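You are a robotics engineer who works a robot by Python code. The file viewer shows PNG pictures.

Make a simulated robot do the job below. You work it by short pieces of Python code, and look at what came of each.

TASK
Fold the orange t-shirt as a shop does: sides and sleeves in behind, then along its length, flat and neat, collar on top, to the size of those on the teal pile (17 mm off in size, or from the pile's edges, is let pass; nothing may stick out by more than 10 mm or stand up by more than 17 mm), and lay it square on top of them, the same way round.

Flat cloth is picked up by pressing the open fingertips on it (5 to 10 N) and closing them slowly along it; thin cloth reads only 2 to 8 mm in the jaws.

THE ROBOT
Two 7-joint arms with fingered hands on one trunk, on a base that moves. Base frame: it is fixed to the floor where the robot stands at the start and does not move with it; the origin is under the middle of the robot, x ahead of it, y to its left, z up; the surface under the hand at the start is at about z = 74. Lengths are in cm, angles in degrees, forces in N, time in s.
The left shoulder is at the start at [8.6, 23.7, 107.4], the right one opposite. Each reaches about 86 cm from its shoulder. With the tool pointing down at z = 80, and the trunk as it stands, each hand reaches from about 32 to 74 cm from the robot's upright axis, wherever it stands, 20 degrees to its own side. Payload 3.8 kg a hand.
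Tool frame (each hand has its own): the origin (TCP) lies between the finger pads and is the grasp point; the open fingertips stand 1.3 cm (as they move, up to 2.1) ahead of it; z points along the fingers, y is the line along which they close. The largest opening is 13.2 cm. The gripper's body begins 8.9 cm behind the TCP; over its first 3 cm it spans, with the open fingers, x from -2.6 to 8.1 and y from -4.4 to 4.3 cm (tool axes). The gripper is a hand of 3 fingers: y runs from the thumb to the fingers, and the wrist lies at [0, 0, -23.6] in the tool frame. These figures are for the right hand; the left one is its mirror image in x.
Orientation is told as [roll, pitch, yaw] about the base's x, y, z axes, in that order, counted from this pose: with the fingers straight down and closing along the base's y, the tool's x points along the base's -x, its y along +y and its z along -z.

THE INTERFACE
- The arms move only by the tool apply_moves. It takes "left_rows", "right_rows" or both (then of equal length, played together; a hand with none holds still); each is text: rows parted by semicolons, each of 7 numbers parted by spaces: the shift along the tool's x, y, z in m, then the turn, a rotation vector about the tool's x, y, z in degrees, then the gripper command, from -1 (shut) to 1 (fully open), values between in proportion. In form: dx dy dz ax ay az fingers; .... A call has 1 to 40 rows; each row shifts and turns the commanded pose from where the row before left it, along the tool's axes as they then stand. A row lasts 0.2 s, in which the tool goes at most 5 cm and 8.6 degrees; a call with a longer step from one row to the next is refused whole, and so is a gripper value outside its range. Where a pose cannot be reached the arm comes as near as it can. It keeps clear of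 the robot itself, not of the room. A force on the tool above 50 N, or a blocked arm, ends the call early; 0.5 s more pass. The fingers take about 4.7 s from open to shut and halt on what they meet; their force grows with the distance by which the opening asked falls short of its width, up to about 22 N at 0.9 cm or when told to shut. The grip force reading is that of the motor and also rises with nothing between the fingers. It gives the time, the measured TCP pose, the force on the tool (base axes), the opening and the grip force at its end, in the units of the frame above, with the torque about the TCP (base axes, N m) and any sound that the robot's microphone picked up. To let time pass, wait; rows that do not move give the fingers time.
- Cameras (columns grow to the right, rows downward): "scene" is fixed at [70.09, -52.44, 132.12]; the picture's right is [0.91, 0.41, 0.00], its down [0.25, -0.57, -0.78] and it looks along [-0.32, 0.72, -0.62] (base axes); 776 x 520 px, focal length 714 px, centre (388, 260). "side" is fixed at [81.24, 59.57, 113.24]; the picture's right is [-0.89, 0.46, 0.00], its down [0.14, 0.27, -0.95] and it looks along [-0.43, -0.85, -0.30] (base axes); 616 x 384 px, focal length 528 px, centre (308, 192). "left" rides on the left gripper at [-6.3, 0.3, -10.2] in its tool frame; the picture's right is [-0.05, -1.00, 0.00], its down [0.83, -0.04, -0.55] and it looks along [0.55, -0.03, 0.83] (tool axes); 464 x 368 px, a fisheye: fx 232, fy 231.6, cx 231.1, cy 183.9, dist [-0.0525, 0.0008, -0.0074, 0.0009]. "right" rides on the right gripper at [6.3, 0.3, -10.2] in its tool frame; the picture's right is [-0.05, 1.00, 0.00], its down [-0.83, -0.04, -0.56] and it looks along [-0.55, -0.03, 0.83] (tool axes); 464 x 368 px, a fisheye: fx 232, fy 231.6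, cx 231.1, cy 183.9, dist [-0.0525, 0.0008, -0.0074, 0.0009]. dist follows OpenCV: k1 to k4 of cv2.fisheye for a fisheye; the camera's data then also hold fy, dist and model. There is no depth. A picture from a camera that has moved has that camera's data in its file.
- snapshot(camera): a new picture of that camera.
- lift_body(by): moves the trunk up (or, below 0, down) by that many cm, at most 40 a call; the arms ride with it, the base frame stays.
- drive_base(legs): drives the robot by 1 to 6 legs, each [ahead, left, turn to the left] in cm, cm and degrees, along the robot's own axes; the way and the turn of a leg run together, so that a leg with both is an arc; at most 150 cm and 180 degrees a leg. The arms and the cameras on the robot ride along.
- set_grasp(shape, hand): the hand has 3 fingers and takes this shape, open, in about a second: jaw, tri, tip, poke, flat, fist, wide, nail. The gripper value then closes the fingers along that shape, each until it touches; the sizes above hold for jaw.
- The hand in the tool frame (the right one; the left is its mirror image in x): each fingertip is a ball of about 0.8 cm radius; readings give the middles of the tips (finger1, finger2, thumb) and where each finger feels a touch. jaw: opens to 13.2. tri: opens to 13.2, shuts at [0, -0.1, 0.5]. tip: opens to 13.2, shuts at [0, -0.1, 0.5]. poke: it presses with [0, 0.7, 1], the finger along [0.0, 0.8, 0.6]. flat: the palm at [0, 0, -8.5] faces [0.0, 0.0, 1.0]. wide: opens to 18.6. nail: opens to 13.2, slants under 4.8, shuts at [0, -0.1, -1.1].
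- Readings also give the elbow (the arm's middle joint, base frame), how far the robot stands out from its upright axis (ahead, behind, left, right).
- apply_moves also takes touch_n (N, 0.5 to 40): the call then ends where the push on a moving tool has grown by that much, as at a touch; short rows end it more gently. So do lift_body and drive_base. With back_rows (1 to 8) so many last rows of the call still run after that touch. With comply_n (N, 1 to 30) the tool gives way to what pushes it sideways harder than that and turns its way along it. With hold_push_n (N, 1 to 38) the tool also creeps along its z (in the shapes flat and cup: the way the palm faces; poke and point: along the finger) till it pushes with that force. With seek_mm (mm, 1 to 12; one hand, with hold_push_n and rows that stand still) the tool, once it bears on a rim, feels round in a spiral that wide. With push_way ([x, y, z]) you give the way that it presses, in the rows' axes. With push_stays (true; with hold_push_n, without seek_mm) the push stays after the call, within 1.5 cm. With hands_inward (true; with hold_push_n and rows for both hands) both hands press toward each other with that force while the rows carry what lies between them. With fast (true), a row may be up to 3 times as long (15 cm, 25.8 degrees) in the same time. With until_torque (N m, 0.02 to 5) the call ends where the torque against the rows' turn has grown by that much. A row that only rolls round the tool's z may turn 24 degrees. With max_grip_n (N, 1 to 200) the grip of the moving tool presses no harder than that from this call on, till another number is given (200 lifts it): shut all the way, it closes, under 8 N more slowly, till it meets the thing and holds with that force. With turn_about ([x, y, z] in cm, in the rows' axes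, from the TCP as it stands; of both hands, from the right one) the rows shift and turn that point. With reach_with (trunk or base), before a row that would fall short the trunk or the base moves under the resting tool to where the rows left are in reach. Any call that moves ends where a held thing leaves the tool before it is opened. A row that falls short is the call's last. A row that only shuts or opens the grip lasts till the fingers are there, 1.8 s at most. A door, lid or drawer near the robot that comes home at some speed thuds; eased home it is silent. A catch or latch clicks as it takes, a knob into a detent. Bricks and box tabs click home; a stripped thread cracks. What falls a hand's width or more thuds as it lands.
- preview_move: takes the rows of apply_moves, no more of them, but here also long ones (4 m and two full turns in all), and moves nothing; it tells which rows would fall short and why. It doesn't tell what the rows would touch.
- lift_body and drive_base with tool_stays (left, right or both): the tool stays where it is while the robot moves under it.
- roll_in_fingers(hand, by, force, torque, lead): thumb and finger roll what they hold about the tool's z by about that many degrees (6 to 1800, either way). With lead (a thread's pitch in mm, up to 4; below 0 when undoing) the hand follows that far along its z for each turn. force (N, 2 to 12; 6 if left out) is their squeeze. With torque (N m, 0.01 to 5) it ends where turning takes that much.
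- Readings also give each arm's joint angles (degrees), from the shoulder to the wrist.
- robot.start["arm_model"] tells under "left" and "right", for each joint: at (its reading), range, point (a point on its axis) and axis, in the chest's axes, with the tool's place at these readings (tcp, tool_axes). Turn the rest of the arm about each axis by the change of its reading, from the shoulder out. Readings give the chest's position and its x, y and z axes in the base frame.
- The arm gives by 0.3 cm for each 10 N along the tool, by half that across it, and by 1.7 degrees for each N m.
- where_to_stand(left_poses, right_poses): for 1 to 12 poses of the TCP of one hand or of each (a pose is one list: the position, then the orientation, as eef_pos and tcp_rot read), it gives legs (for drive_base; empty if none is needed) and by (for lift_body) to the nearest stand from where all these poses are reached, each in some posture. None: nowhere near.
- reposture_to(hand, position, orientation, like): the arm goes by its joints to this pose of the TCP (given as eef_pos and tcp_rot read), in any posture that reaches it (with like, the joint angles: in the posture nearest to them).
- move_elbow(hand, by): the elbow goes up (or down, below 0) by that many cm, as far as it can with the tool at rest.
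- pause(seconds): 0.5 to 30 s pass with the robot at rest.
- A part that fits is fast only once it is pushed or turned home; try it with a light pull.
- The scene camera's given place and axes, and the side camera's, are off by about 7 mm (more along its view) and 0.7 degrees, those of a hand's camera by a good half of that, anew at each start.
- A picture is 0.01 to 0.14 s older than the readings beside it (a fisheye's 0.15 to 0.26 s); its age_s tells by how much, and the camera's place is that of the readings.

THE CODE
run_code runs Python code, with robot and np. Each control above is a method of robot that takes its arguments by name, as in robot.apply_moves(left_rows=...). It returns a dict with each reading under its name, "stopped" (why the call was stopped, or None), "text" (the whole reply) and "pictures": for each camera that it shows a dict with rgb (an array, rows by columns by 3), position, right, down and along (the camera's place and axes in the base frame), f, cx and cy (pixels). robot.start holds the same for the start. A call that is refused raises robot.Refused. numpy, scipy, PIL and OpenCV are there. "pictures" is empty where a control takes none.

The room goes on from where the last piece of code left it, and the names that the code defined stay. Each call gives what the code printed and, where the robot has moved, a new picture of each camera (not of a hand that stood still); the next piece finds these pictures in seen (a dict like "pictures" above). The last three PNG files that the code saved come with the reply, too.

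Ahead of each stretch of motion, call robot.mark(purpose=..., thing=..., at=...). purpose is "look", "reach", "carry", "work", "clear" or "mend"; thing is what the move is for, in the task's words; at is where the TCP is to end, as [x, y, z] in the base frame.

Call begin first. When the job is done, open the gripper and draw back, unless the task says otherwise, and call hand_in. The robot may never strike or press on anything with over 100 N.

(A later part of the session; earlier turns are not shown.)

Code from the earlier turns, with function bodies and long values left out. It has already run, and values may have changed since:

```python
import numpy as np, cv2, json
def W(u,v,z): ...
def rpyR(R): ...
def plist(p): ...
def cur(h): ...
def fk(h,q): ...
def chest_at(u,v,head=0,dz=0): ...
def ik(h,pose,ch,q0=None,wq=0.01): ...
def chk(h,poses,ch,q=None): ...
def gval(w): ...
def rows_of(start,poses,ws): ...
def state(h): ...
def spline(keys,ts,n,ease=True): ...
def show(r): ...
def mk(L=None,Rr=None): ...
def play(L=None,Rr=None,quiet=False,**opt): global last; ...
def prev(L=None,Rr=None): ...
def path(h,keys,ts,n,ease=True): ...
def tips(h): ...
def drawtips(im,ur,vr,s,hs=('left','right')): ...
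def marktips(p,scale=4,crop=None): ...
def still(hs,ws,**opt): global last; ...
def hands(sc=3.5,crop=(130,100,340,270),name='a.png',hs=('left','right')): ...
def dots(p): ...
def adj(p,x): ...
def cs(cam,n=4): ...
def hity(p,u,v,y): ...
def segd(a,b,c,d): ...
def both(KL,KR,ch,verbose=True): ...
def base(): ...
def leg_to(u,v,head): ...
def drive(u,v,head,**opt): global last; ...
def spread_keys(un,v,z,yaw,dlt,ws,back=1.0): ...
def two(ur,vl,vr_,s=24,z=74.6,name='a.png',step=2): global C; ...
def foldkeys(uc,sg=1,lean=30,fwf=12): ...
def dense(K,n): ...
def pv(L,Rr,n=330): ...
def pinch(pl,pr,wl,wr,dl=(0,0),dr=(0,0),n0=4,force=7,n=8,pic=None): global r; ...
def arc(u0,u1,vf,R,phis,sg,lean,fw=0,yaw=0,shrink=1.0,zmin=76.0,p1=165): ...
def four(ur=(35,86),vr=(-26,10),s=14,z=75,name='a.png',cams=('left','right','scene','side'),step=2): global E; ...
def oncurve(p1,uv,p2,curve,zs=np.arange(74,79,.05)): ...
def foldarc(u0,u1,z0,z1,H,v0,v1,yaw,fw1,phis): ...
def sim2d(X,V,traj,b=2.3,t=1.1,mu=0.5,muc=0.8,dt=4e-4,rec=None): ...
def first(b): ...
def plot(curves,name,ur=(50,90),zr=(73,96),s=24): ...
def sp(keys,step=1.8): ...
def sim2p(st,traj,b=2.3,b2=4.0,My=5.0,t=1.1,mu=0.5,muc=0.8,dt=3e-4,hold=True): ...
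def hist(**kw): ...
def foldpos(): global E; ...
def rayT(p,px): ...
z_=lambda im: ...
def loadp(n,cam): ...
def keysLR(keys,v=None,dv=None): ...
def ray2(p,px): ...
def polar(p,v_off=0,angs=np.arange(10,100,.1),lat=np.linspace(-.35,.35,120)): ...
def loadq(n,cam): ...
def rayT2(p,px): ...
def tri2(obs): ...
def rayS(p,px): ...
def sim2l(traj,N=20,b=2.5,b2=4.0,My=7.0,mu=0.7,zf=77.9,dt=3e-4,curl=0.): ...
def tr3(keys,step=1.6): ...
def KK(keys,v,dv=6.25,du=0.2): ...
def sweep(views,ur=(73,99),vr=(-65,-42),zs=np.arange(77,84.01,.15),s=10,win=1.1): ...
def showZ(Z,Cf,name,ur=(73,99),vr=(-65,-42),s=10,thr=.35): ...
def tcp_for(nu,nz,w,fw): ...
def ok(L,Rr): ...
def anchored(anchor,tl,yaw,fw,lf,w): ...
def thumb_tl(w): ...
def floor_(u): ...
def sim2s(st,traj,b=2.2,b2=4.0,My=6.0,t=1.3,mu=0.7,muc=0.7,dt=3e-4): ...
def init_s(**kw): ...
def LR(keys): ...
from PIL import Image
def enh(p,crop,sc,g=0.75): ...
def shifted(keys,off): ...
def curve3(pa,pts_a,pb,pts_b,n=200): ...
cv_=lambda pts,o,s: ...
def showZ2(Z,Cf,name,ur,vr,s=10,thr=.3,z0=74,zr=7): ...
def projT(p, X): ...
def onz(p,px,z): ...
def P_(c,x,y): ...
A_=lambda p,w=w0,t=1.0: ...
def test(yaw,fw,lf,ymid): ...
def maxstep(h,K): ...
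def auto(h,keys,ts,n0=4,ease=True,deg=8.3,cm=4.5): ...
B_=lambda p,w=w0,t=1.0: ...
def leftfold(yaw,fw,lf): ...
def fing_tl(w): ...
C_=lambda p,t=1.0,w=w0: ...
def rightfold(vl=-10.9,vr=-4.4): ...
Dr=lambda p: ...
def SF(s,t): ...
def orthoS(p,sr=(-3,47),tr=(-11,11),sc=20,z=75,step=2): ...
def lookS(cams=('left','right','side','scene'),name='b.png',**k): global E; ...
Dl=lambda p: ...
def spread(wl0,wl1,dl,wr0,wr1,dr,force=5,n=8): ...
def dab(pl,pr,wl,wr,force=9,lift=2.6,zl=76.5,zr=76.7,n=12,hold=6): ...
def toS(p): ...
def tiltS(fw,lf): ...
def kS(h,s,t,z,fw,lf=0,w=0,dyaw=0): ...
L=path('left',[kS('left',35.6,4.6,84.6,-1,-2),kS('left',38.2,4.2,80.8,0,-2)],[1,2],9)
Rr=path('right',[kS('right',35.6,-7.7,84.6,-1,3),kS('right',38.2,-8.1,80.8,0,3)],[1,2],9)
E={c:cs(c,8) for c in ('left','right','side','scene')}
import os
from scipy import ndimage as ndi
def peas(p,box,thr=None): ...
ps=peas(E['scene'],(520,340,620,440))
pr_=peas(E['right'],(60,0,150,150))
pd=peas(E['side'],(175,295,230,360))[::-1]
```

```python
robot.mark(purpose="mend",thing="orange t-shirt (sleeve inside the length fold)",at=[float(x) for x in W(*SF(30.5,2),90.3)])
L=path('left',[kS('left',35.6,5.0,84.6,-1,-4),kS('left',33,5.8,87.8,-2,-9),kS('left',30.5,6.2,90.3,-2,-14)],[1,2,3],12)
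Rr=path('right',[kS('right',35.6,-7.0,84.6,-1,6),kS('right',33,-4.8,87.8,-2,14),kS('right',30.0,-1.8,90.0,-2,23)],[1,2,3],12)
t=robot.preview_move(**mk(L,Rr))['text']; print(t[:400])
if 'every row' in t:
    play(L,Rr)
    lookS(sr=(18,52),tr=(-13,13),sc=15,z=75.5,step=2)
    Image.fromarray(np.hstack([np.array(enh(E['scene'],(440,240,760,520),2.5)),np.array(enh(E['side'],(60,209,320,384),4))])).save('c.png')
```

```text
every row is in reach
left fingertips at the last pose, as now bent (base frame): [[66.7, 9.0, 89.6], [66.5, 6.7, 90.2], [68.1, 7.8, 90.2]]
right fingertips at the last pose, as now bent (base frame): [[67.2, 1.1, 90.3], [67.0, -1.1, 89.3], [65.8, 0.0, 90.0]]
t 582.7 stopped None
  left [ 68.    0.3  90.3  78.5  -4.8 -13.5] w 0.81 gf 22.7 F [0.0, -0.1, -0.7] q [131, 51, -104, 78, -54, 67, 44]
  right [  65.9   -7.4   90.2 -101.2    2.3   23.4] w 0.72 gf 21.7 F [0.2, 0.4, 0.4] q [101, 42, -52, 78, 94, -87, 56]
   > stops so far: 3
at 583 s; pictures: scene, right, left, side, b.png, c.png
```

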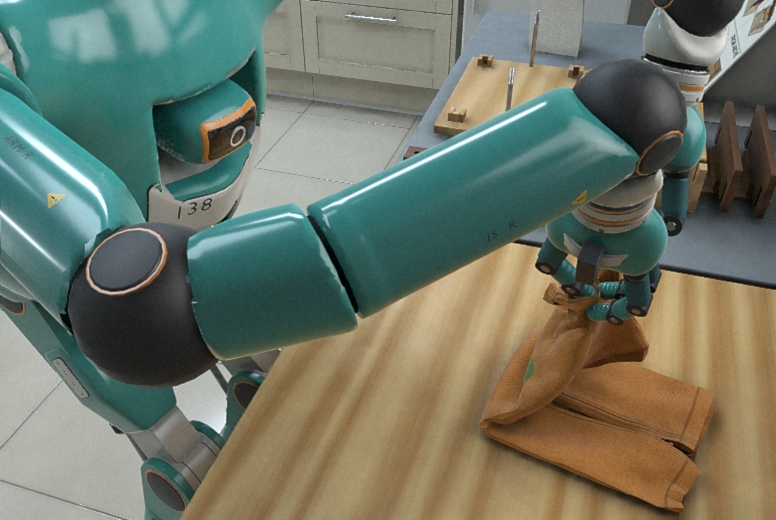

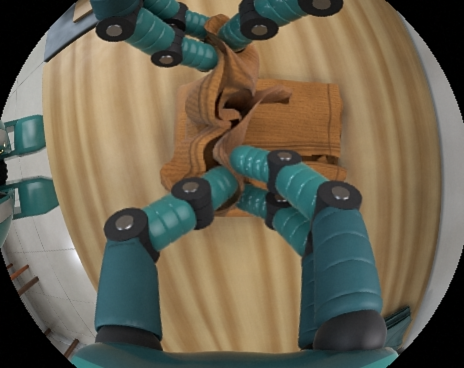

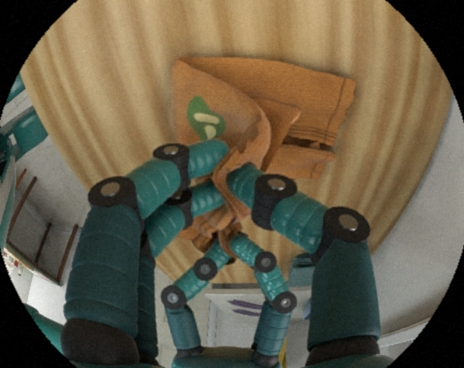

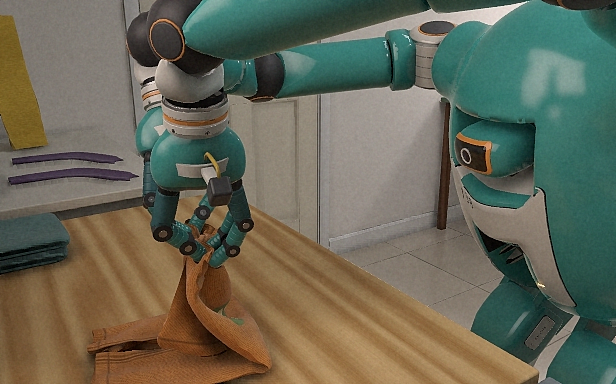

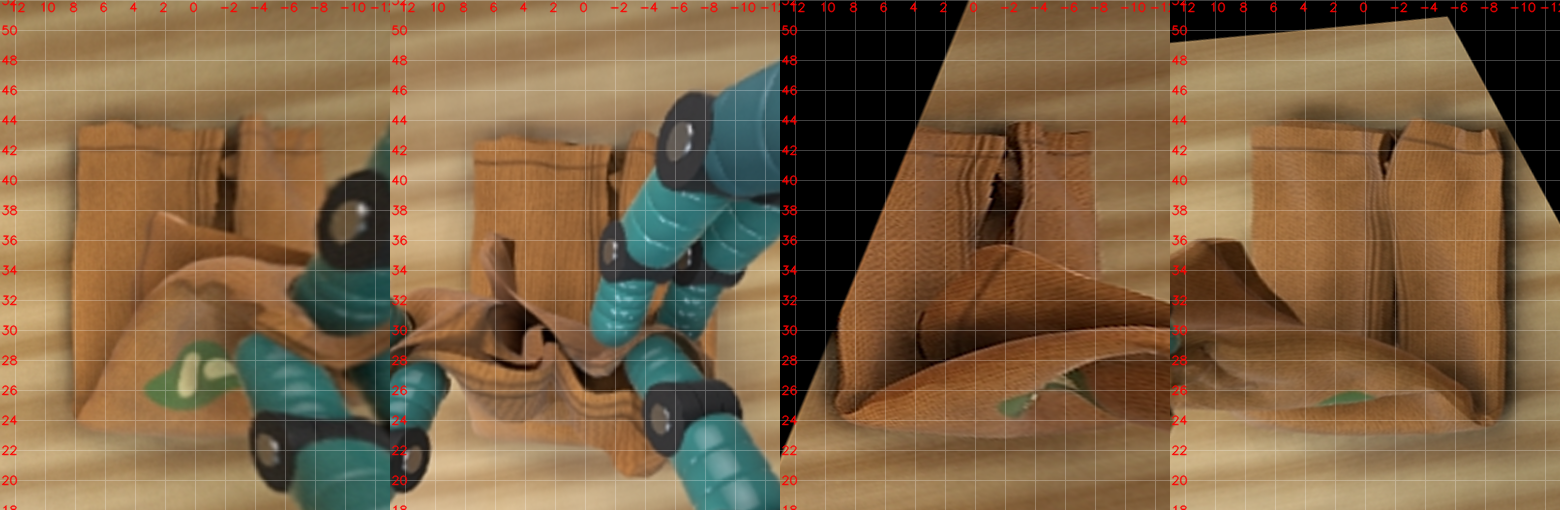

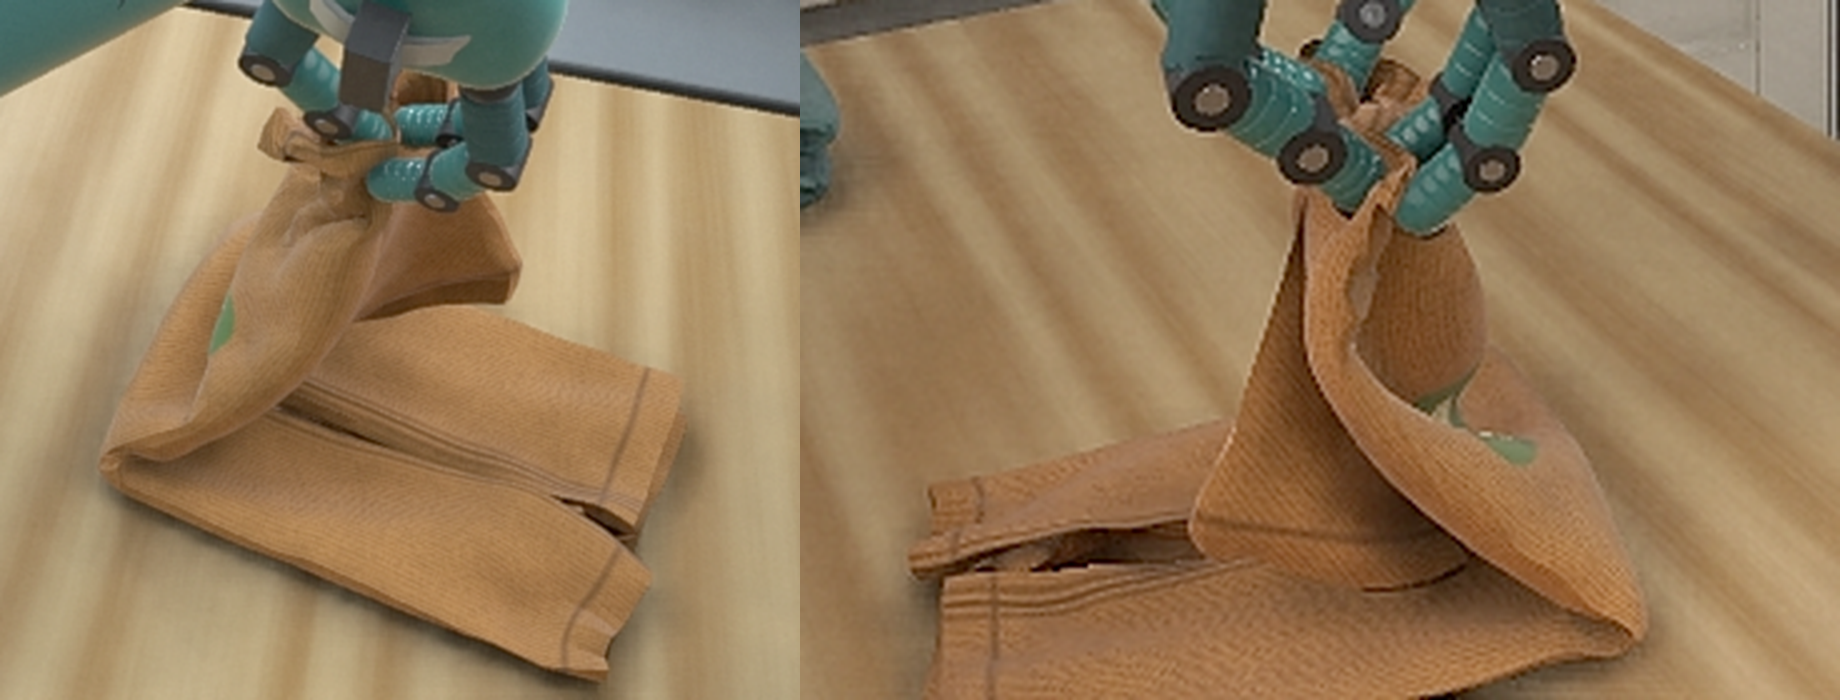

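```python
E={c:cs(c,8) for c in ('left','right','side','scene')}
x,e=tri2([(E['side'],(159.5,345)),(E['scene'],(643.5,360.5))]); print(toS(x).round(1),e)
x,e=tri2([(E['side'],(157.7,339)),(E['scene'],(648,347)),(E['right'],(291,91))]); print(toS(x).round(1),e)
x,e=tri2([(E['side'],(159.5,345)),(E['left'],(300,110))]); print(toS(x).round(1),e)
for x,e in curve3(E['scene'],[(640,361),(620,361.5),(600,364),(585,368)],E['side'],[(159.5,345),(166,349),(180,352),(195,355),(210,356),(225,351)]): print(toS(x).round(1),e)
Image.fromarray(np.hstack([np.array(enh(E['left'],(160,40,370,200),4.5,g=1.0)),np.array(enh(E['right'],(150,60,360,220),4.5,g=1))])).save('a.png')
```

```text
[36.1  4.8 79. ] [0.13, 0.13]
[35.9  5.2 80.2] [0.2, 0.42, 0.55]
[36.3  4.8 79.3] [0.37, 0.37]
[35.9  4.6 78.9] [0.0, 0.0]
[34.   4.9 77.7] [0.0, 0.0]
[32.1  4.6 76.6] [0.0, 0.0]
[30.8  4.  75.8] [0.0, 0.0]
at 584 s; pictures: a.png
```

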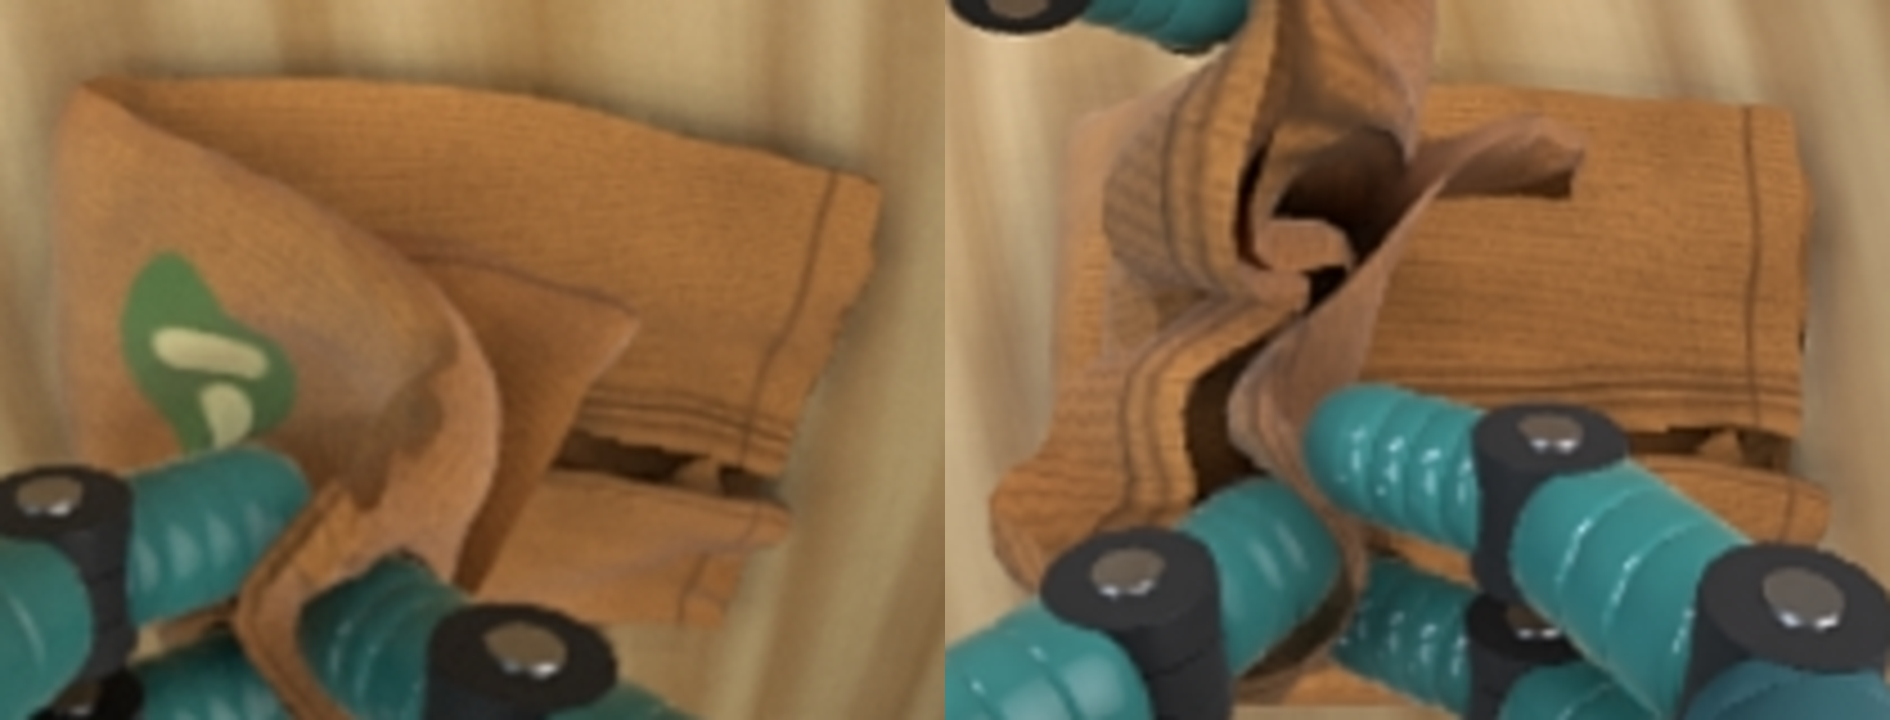

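```python
robot.mark(purpose="work",thing="orange t-shirt (fold along its length)",at=[float(x) for x in W(*SF(40.5,-0.6),77.2)])
L=path('left',[kS('left',32.3,6.6,87.4,-2,-15),kS('left',35.3,5.9,84.4,-1,-7)],[1,2.2],11)
Rr=path('right',[kS('right',31.9,-1.0,87.1,-2,25),kS('right',35.2,-6.1,84.3,-1,9)],[1,2.2],11)
t=robot.preview_move(**mk(L,Rr))['text']; print(t[:300],maxstep('right',Rr))
if 'every row' in t:
    play(L,Rr)
    lookS(sr=(18,52),tr=(-13,13),sc=15,z=75.5,step=2)
    Image.fromarray(np.hstack([np.array(enh(E['scene'],(440,280,760,520),2.5)),np.array(enh(E['side'],(60,234,300,384),4))])).save('c.png')
```

```text
every row is in reach
left fingertips at the last pose, as now bent (base frame): [[71.5, 8.4, 83.9], [71.3, 6.0, 84.2], [72.9, 7.1, 84.4]]
right fingertips at the last pose, as now bent (base frame): [[72.0, -3.7, 84.2], [71.8, -6.0, 83.8], [70.7, -4.8, 84.2]] (np.float64(1.7073209920761432), np.float64(4.444987600701458))
t 586.3 stopped None
  left [72.7 -0.9 84.4 78.7 -2.2 -6.7] w 0.81 gf 21.6 F [0.1, 0.2, -0.3] q [126, 38, -107, 60, -57, 70, 40]
  right [  70.2  -12.8   84.2 -101.1    0.7    8.7] w 0.72 gf 22.2 F [0.0, 0.7, 0.3] q [105, 35, -60, 59, 85, -90, 45]
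   > stops so far: 3
at 586 s; pictures: scene, right, left, side, b.png, c.png
```

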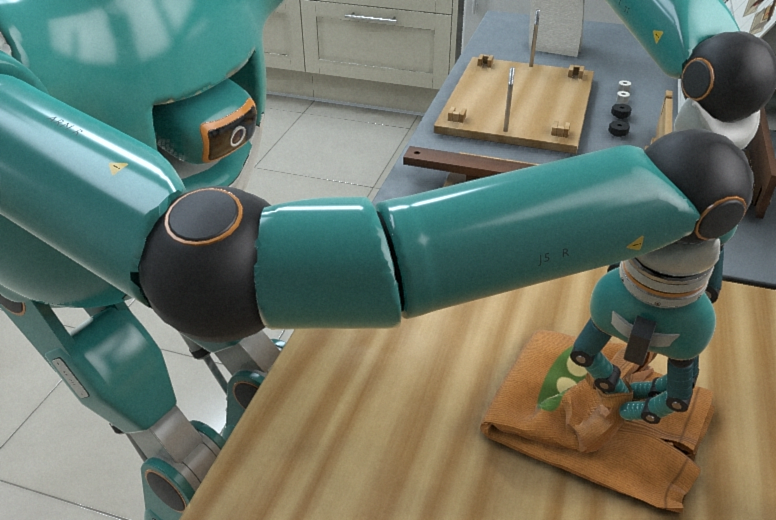

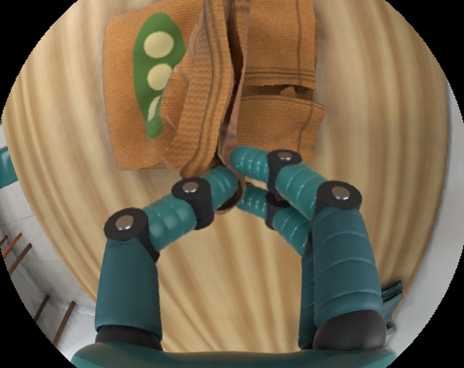

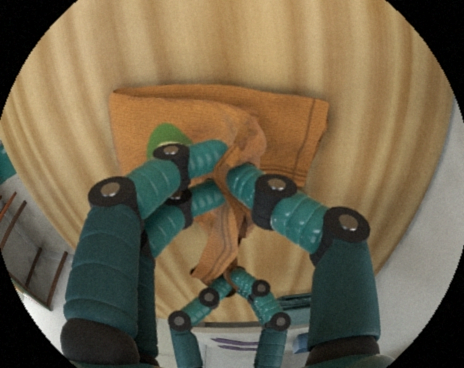

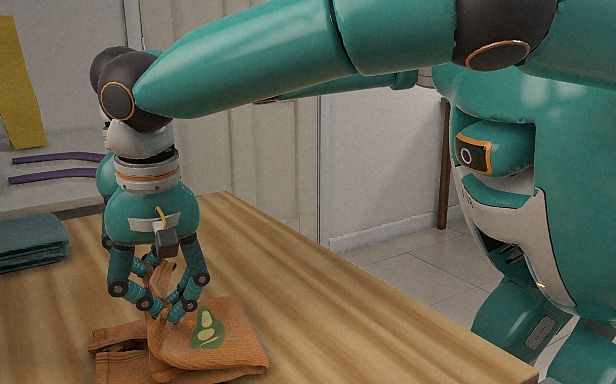

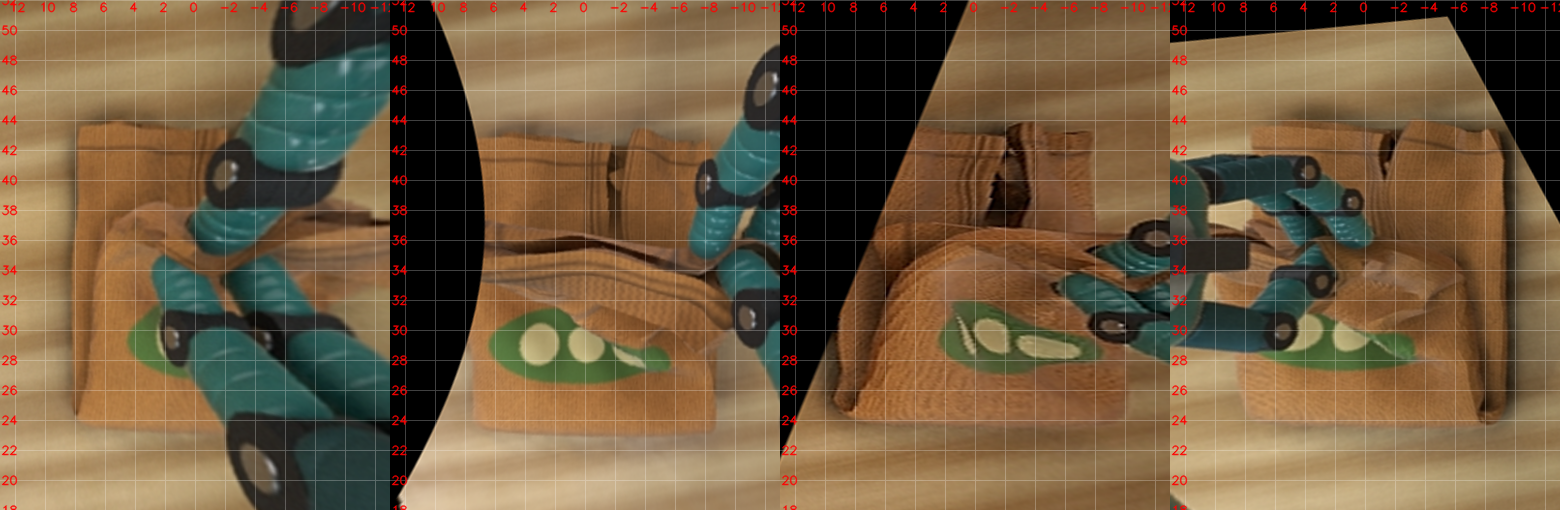

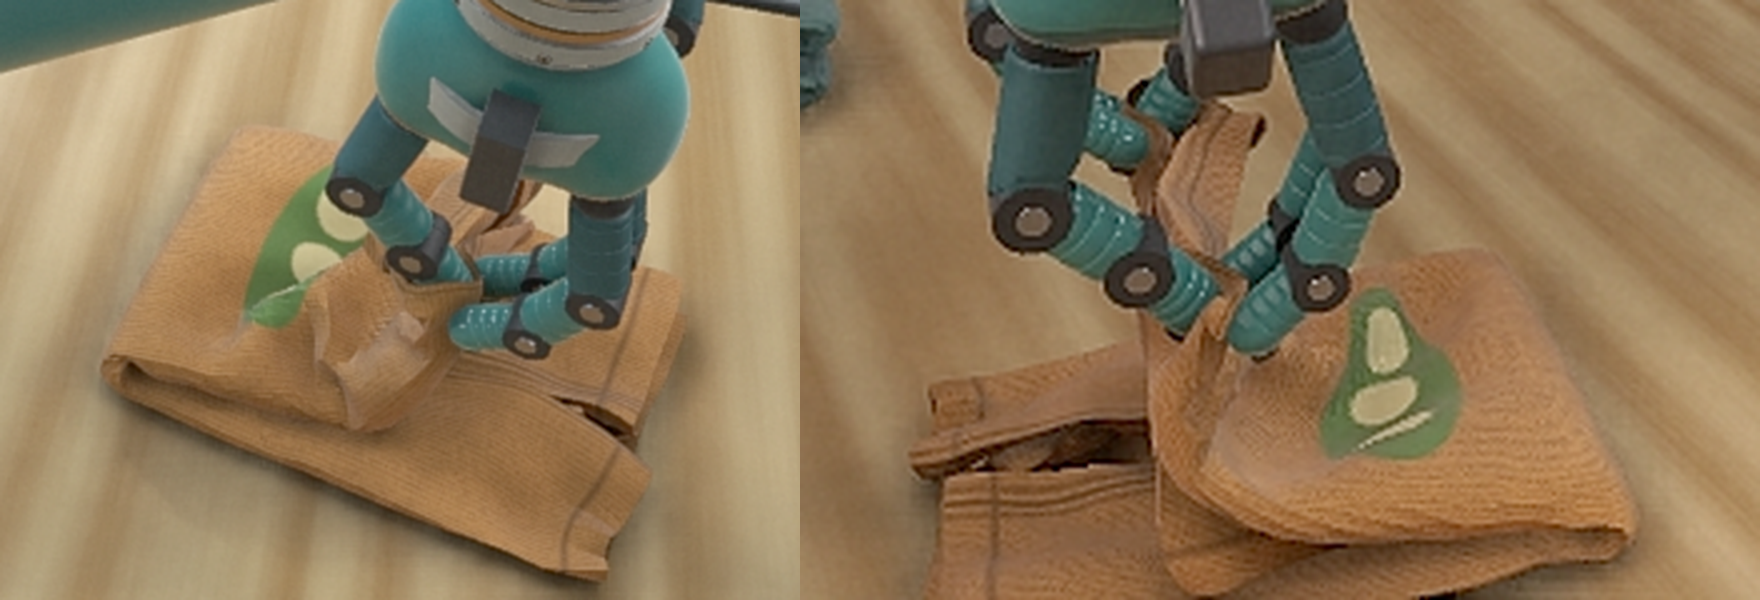

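```python
L=path('left',[kS('left',37.4,5.5,82.6,0,-4),kS('left',39.0,5.3,80.2,1,-2)],[1,2],7)
Rr=path('right',[kS('right',37.4,-6.9,82.6,0,5),kS('right',39.0,-7.2,80.2,1,3)],[1,2],7)
t=robot.preview_move(**mk(L,Rr))['text']; print(t[:300],maxstep('right',Rr))
if 'every row' in t:
    play(L,Rr)
    lookS(sr=(18,52),tr=(-13,13),sc=15,z=75.5,step=2)
    Image.fromarray(np.hstack([np.array(enh(E['scene'],(440,280,760,520),2.5)),np.array(enh(E['side'],(60,234,300,384),4))])).save('c.png')
```

```text
every row is in reach
left fingertips at the last pose, as now bent (base frame): [[75.2, 7.5, 79.7], [75.0, 5.1, 79.8], [76.5, 6.2, 80.2]]
right fingertips at the last pose, as now bent (base frame): [[75.7, -5.1, 80.0], [75.5, -7.4, 79.9], [74.4, -6.2, 80.1]] (np.float64(1.039667068972112), np.float64(1.3767874027662952))
t 588.0 stopped None
  left [76.1 -2.3 80.2 78.6  0.6 -1.9] w 0.81 gf 22.2 F [-0.4, -0.1, -0.7] q [120, 26, -108, 39, -60, 73, 34]
  right [  73.8  -14.5   80.2 -101.3    1.6    2.8] w 0.72 gf 21.8 F [-0.2, 0.8, 0.6] q [106, 27, -64, 41, 80, -87, 36]
   > stops so far: 3
at 588 s; pictures: scene, right, left, side, b.png, c.png
```

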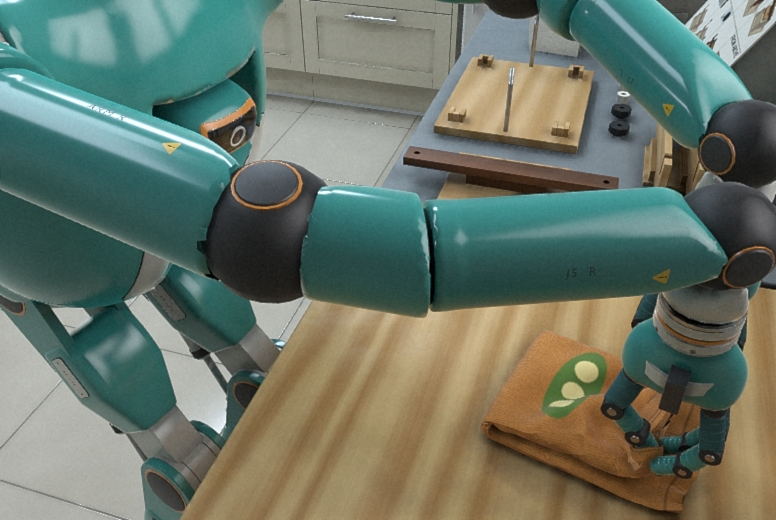

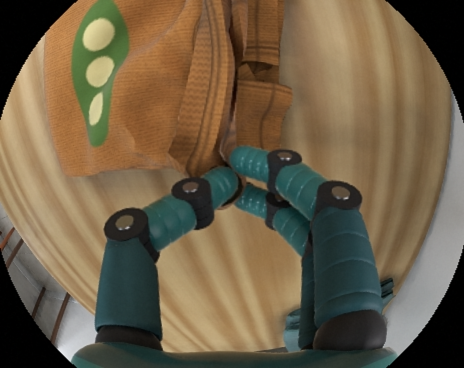

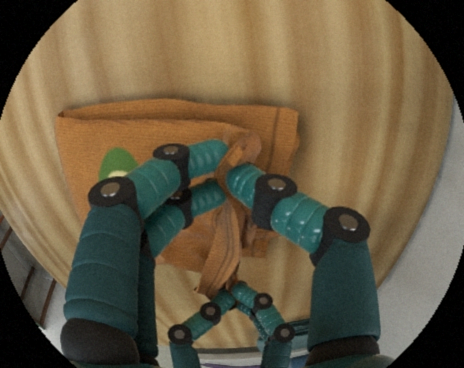

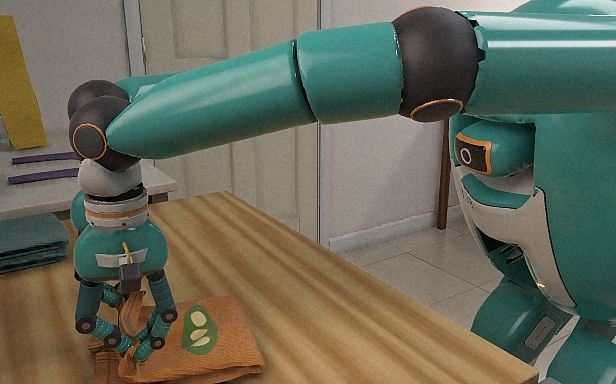

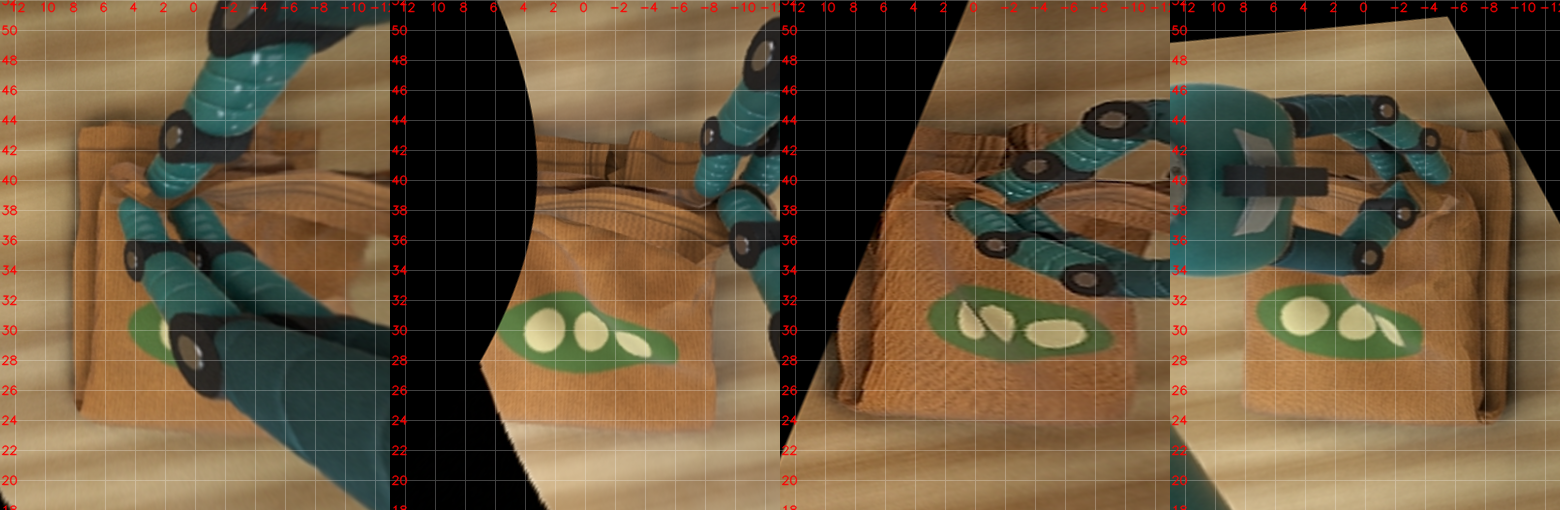

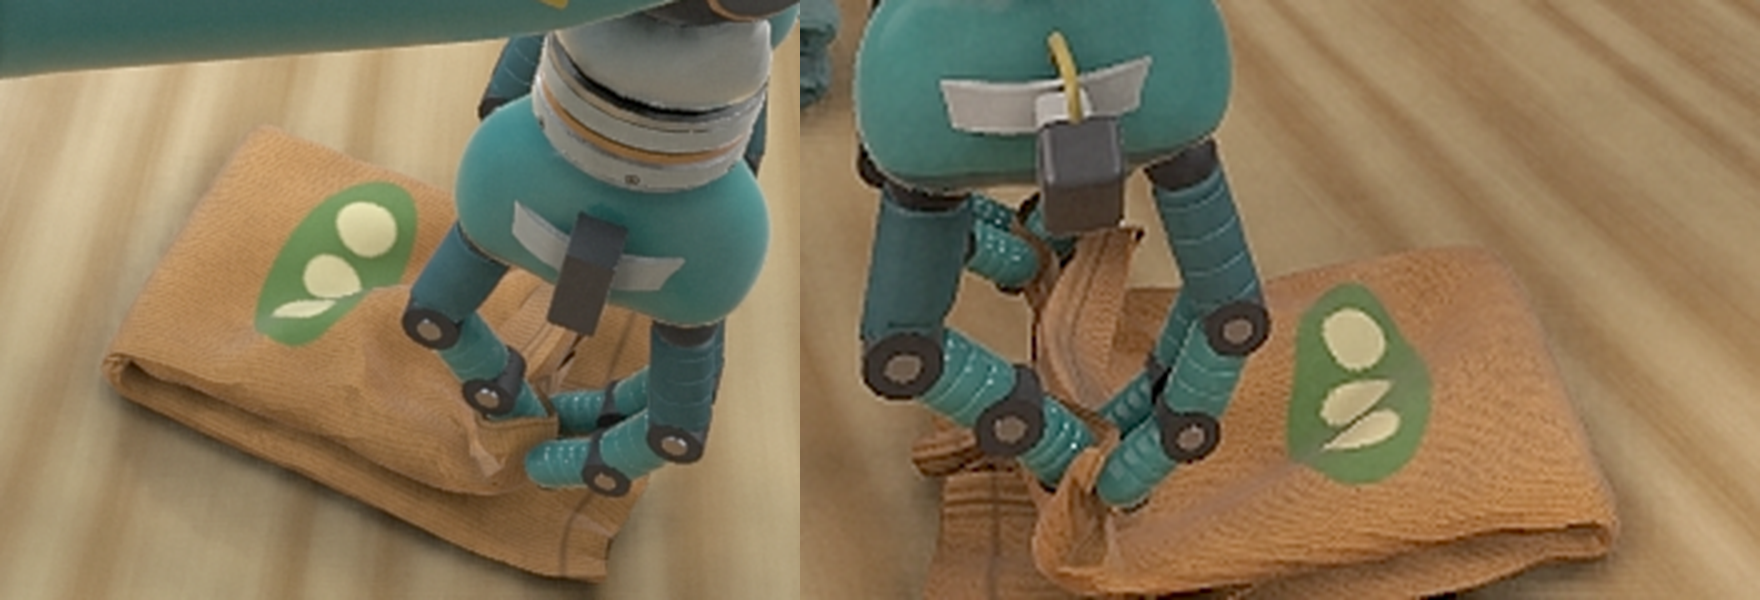

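```python
E={c:cs(c,8) for c in ('left','right','side','scene')}
ps=peas(E['scene'],(520,340,620,440)); pr_=peas(E['right'],(60,0,150,160))
for i in range(3):
    x,e=tri2([(E['scene'],ps[i]),(E['right'],pr_[i])]); print(i,toS(x).round(1),e)
Z,Cf=sweep([E[c] for c in ('left','right','scene','side')],ur=(56,82),vr=(-18,4),zs=np.arange(74.5,82,.15))
showZ2(Z,Cf,'b.png',(56,82),(-18,4))
Image.fromarray(np.hstack([np.array(enh(E['left'],(40,70,320,300),3.2,g=1.0)),np.array(enh(E['right'],(30,0,310,230),3.2,g=1))])).save('a.png')
Image.fromarray(np.array(enh(E['scene'],(470,320,720,520),5,g=1.0))).save('c.png')
```

```text
0 [31.2  2.2 77.4] [0.01, 0.01]
1 [30.4 -0.5 76. ] [0.11, 0.11]
2 [31.4 -3.1 78.2] [0.51, 0.51]
at 588 s; pictures: b.png, a.png, c.png
```

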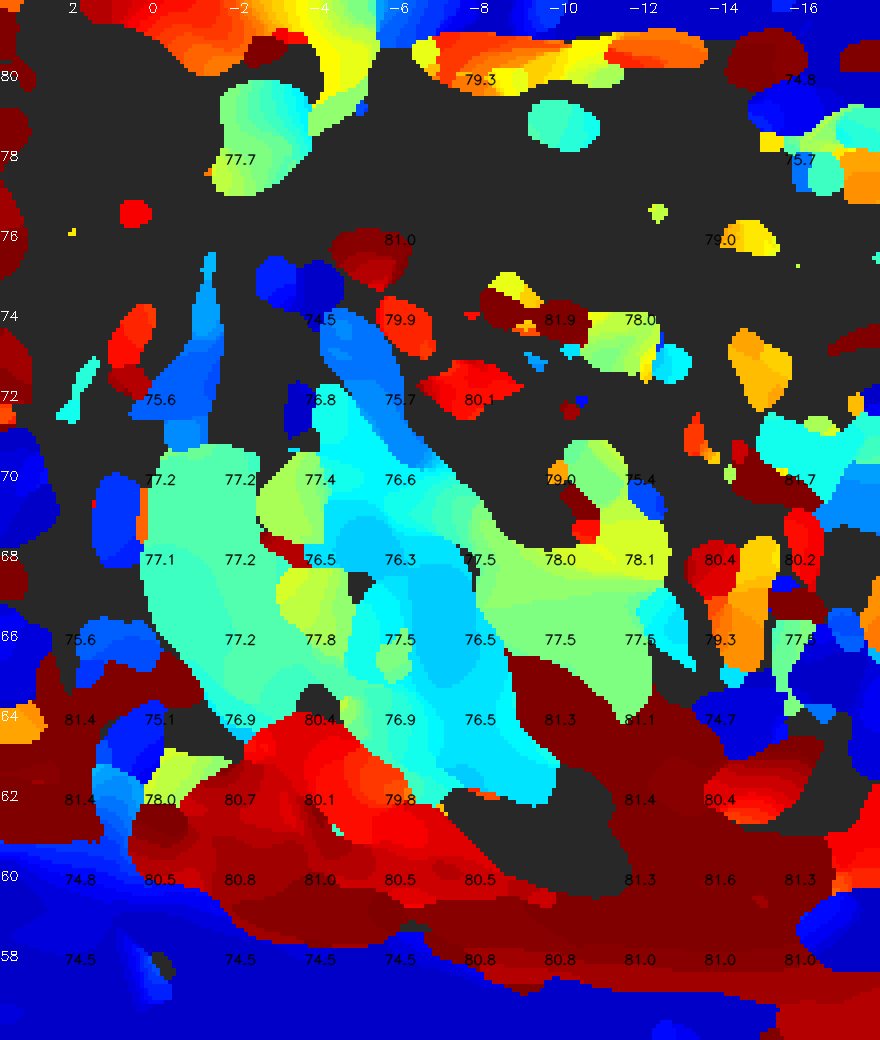

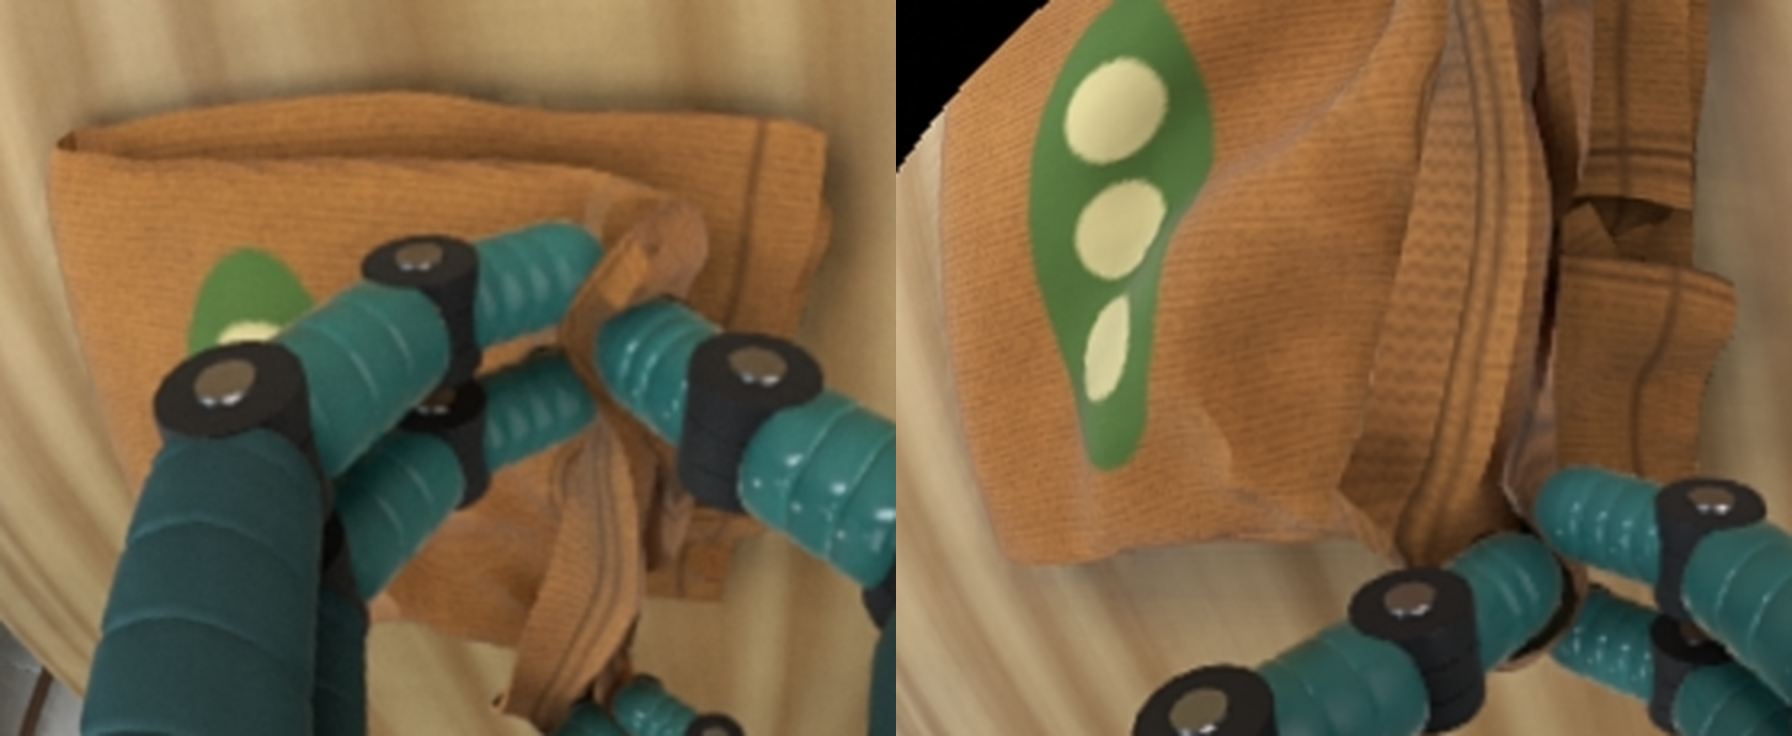

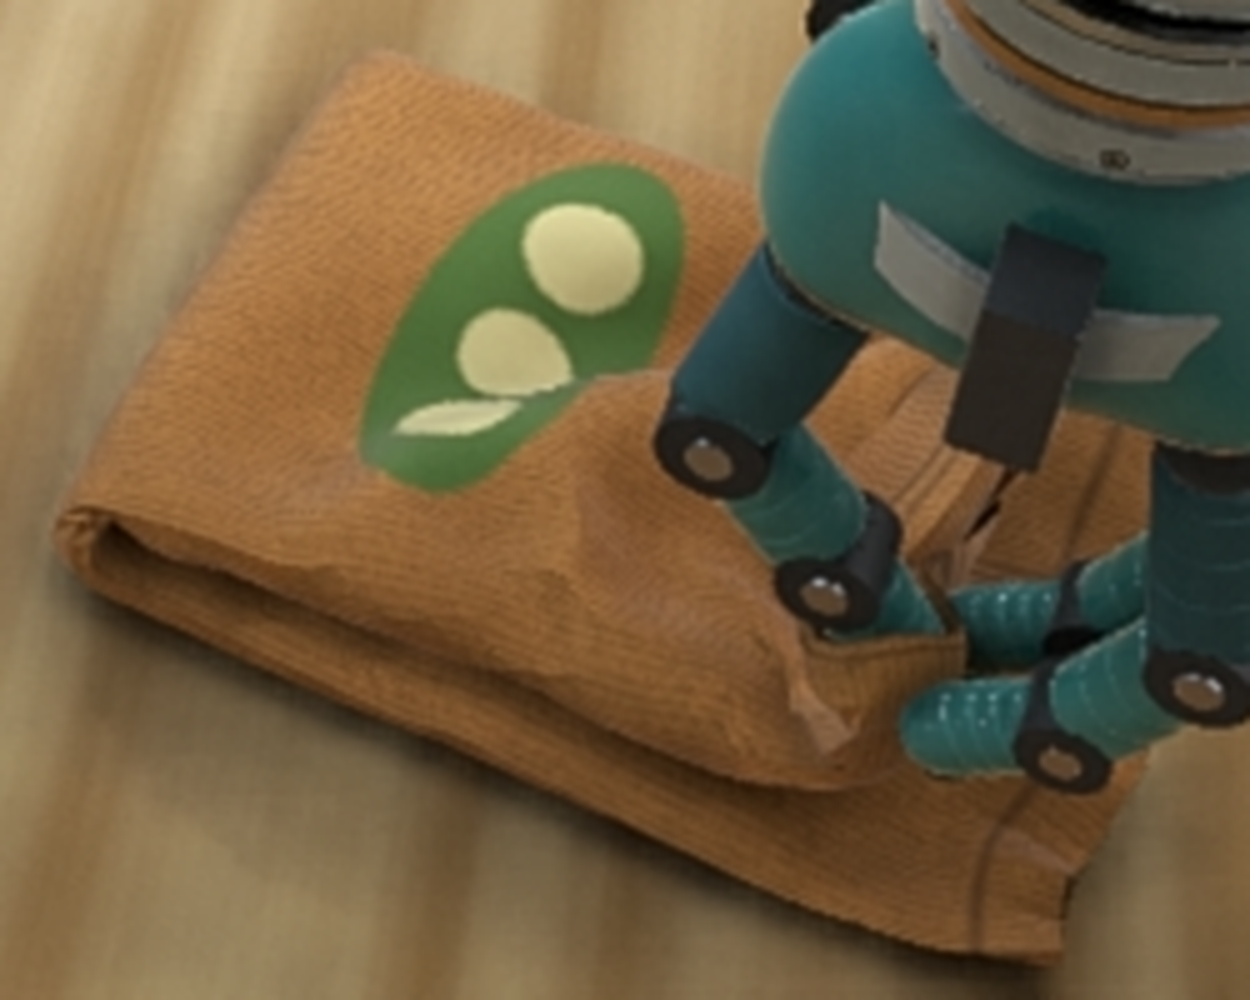

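```python
L=path('left',[kS('left',40.5,5.3,77.5,4,-2)],[1],5)
Rr=path('right',[kS('right',40.6,-7.2,77.5,4,3)],[1],5)
print(ok(L,Rr))
play(L,Rr)
robot.mark(purpose="clear",thing="orange t-shirt (shoulders)",at=[float(x) for x in W(*SF(43,-0.8),78.3)])
def near_anchor(h,s,t,z,fw,lf,w,dyaw=0):
    tl=fing_tl(w) if h=='left' else thumb_tl(w)
    f_,l_=tiltS(fw,lf)
    return anchored(SF(s,t)+[z],tl,(78.7 if h=='left' else -101.3)+dyaw,f_,l_,w)
print([toS(t).round(2) for t in tips('left')],[toS(t).round(2) for t in tips('right')])
ws=[1.4,2.0,2.6,3.2,3.8,4.4,5.0,5.0]; fws=[5,7,9,11,13,15,17,17]
L=np.array([near_anchor('left',39.6+0.08*i,5.3,77.15,f,-2,w) for i,(w,f) in enumerate(zip(ws,fws))])
Rr=np.array([near_anchor('right',39.8+0.08*i,-7.15,77.2,f,3,w) for i,(w,f) in enumerate(zip(ws,fws))])
print(ok(L,Rr),maxstep('left',L),maxstep('right',Rr))
play(L,Rr)
lookS(sr=(18,52),tr=(-13,13),sc=15,z=76,step=2)
Image.fromarray(np.hstack([np.array(enh(E['scene'],(440,280,760,520),2.5)),np.array(enh(E['side'],(40,234,280,384),4))])).save('c.png')
Image.fromarray(np.hstack([np.array(enh(E['left'],(20,70,300,300),3.2,g=1.0)),np.array(enh(E['right'],(20,0,300,230),3.2,g=1))])).save('a.png')
```

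```text
True
t 589.4 stopped None
  left [77.6 -2.5 77.6 79.   3.3 -2.7] w 0.81 gf 21.9 F [-0.5, -0.4, 0.4] q [118, 23, -108, 34, -61, 69, 32]
  right [  75.2  -14.8   77.6 -101.3    4.6    2. ] w 0.72 gf 22.5 F [-0.1, 0.9, 0.7] q [105, 24, -64, 37, 77, -82, 34]
   > stops so far: 3
[array([39.58,  6.5 , 77.12]), array([39.63,  4.17, 77.24]), array([41.07,  5.42, 77.69])] [array([41.22, -6.08, 77.4 ]), array([41.14, -8.44, 77.19]), array([40.01, -7.21, 77.44])]
True (np.float64(0.5438488538847032), np.float64(1.9998987228998961)) (np.float64(0.8394505054877721), np.float64(1.9997721308803))
t 591.4 stopped None
  left [80.3 -3.  78.6 78.6 16.5 -5.7] w 4.98 gf 0.0 F [0.1, 0.2, -0.6] q [122, 30, -113, 52, -70, 53, 46]
  right [  78.1  -15.4   78.5 -101.3   17.1   -0. ] w 4.92 gf 0.0 F [0.1, 0.4, 0.7] q [104, 31, -69, 51, 72, -72, 44]
   > stops so far: 3
at 591 s; pictures: scene, right, left, side, b.png, c.png, a.png
```

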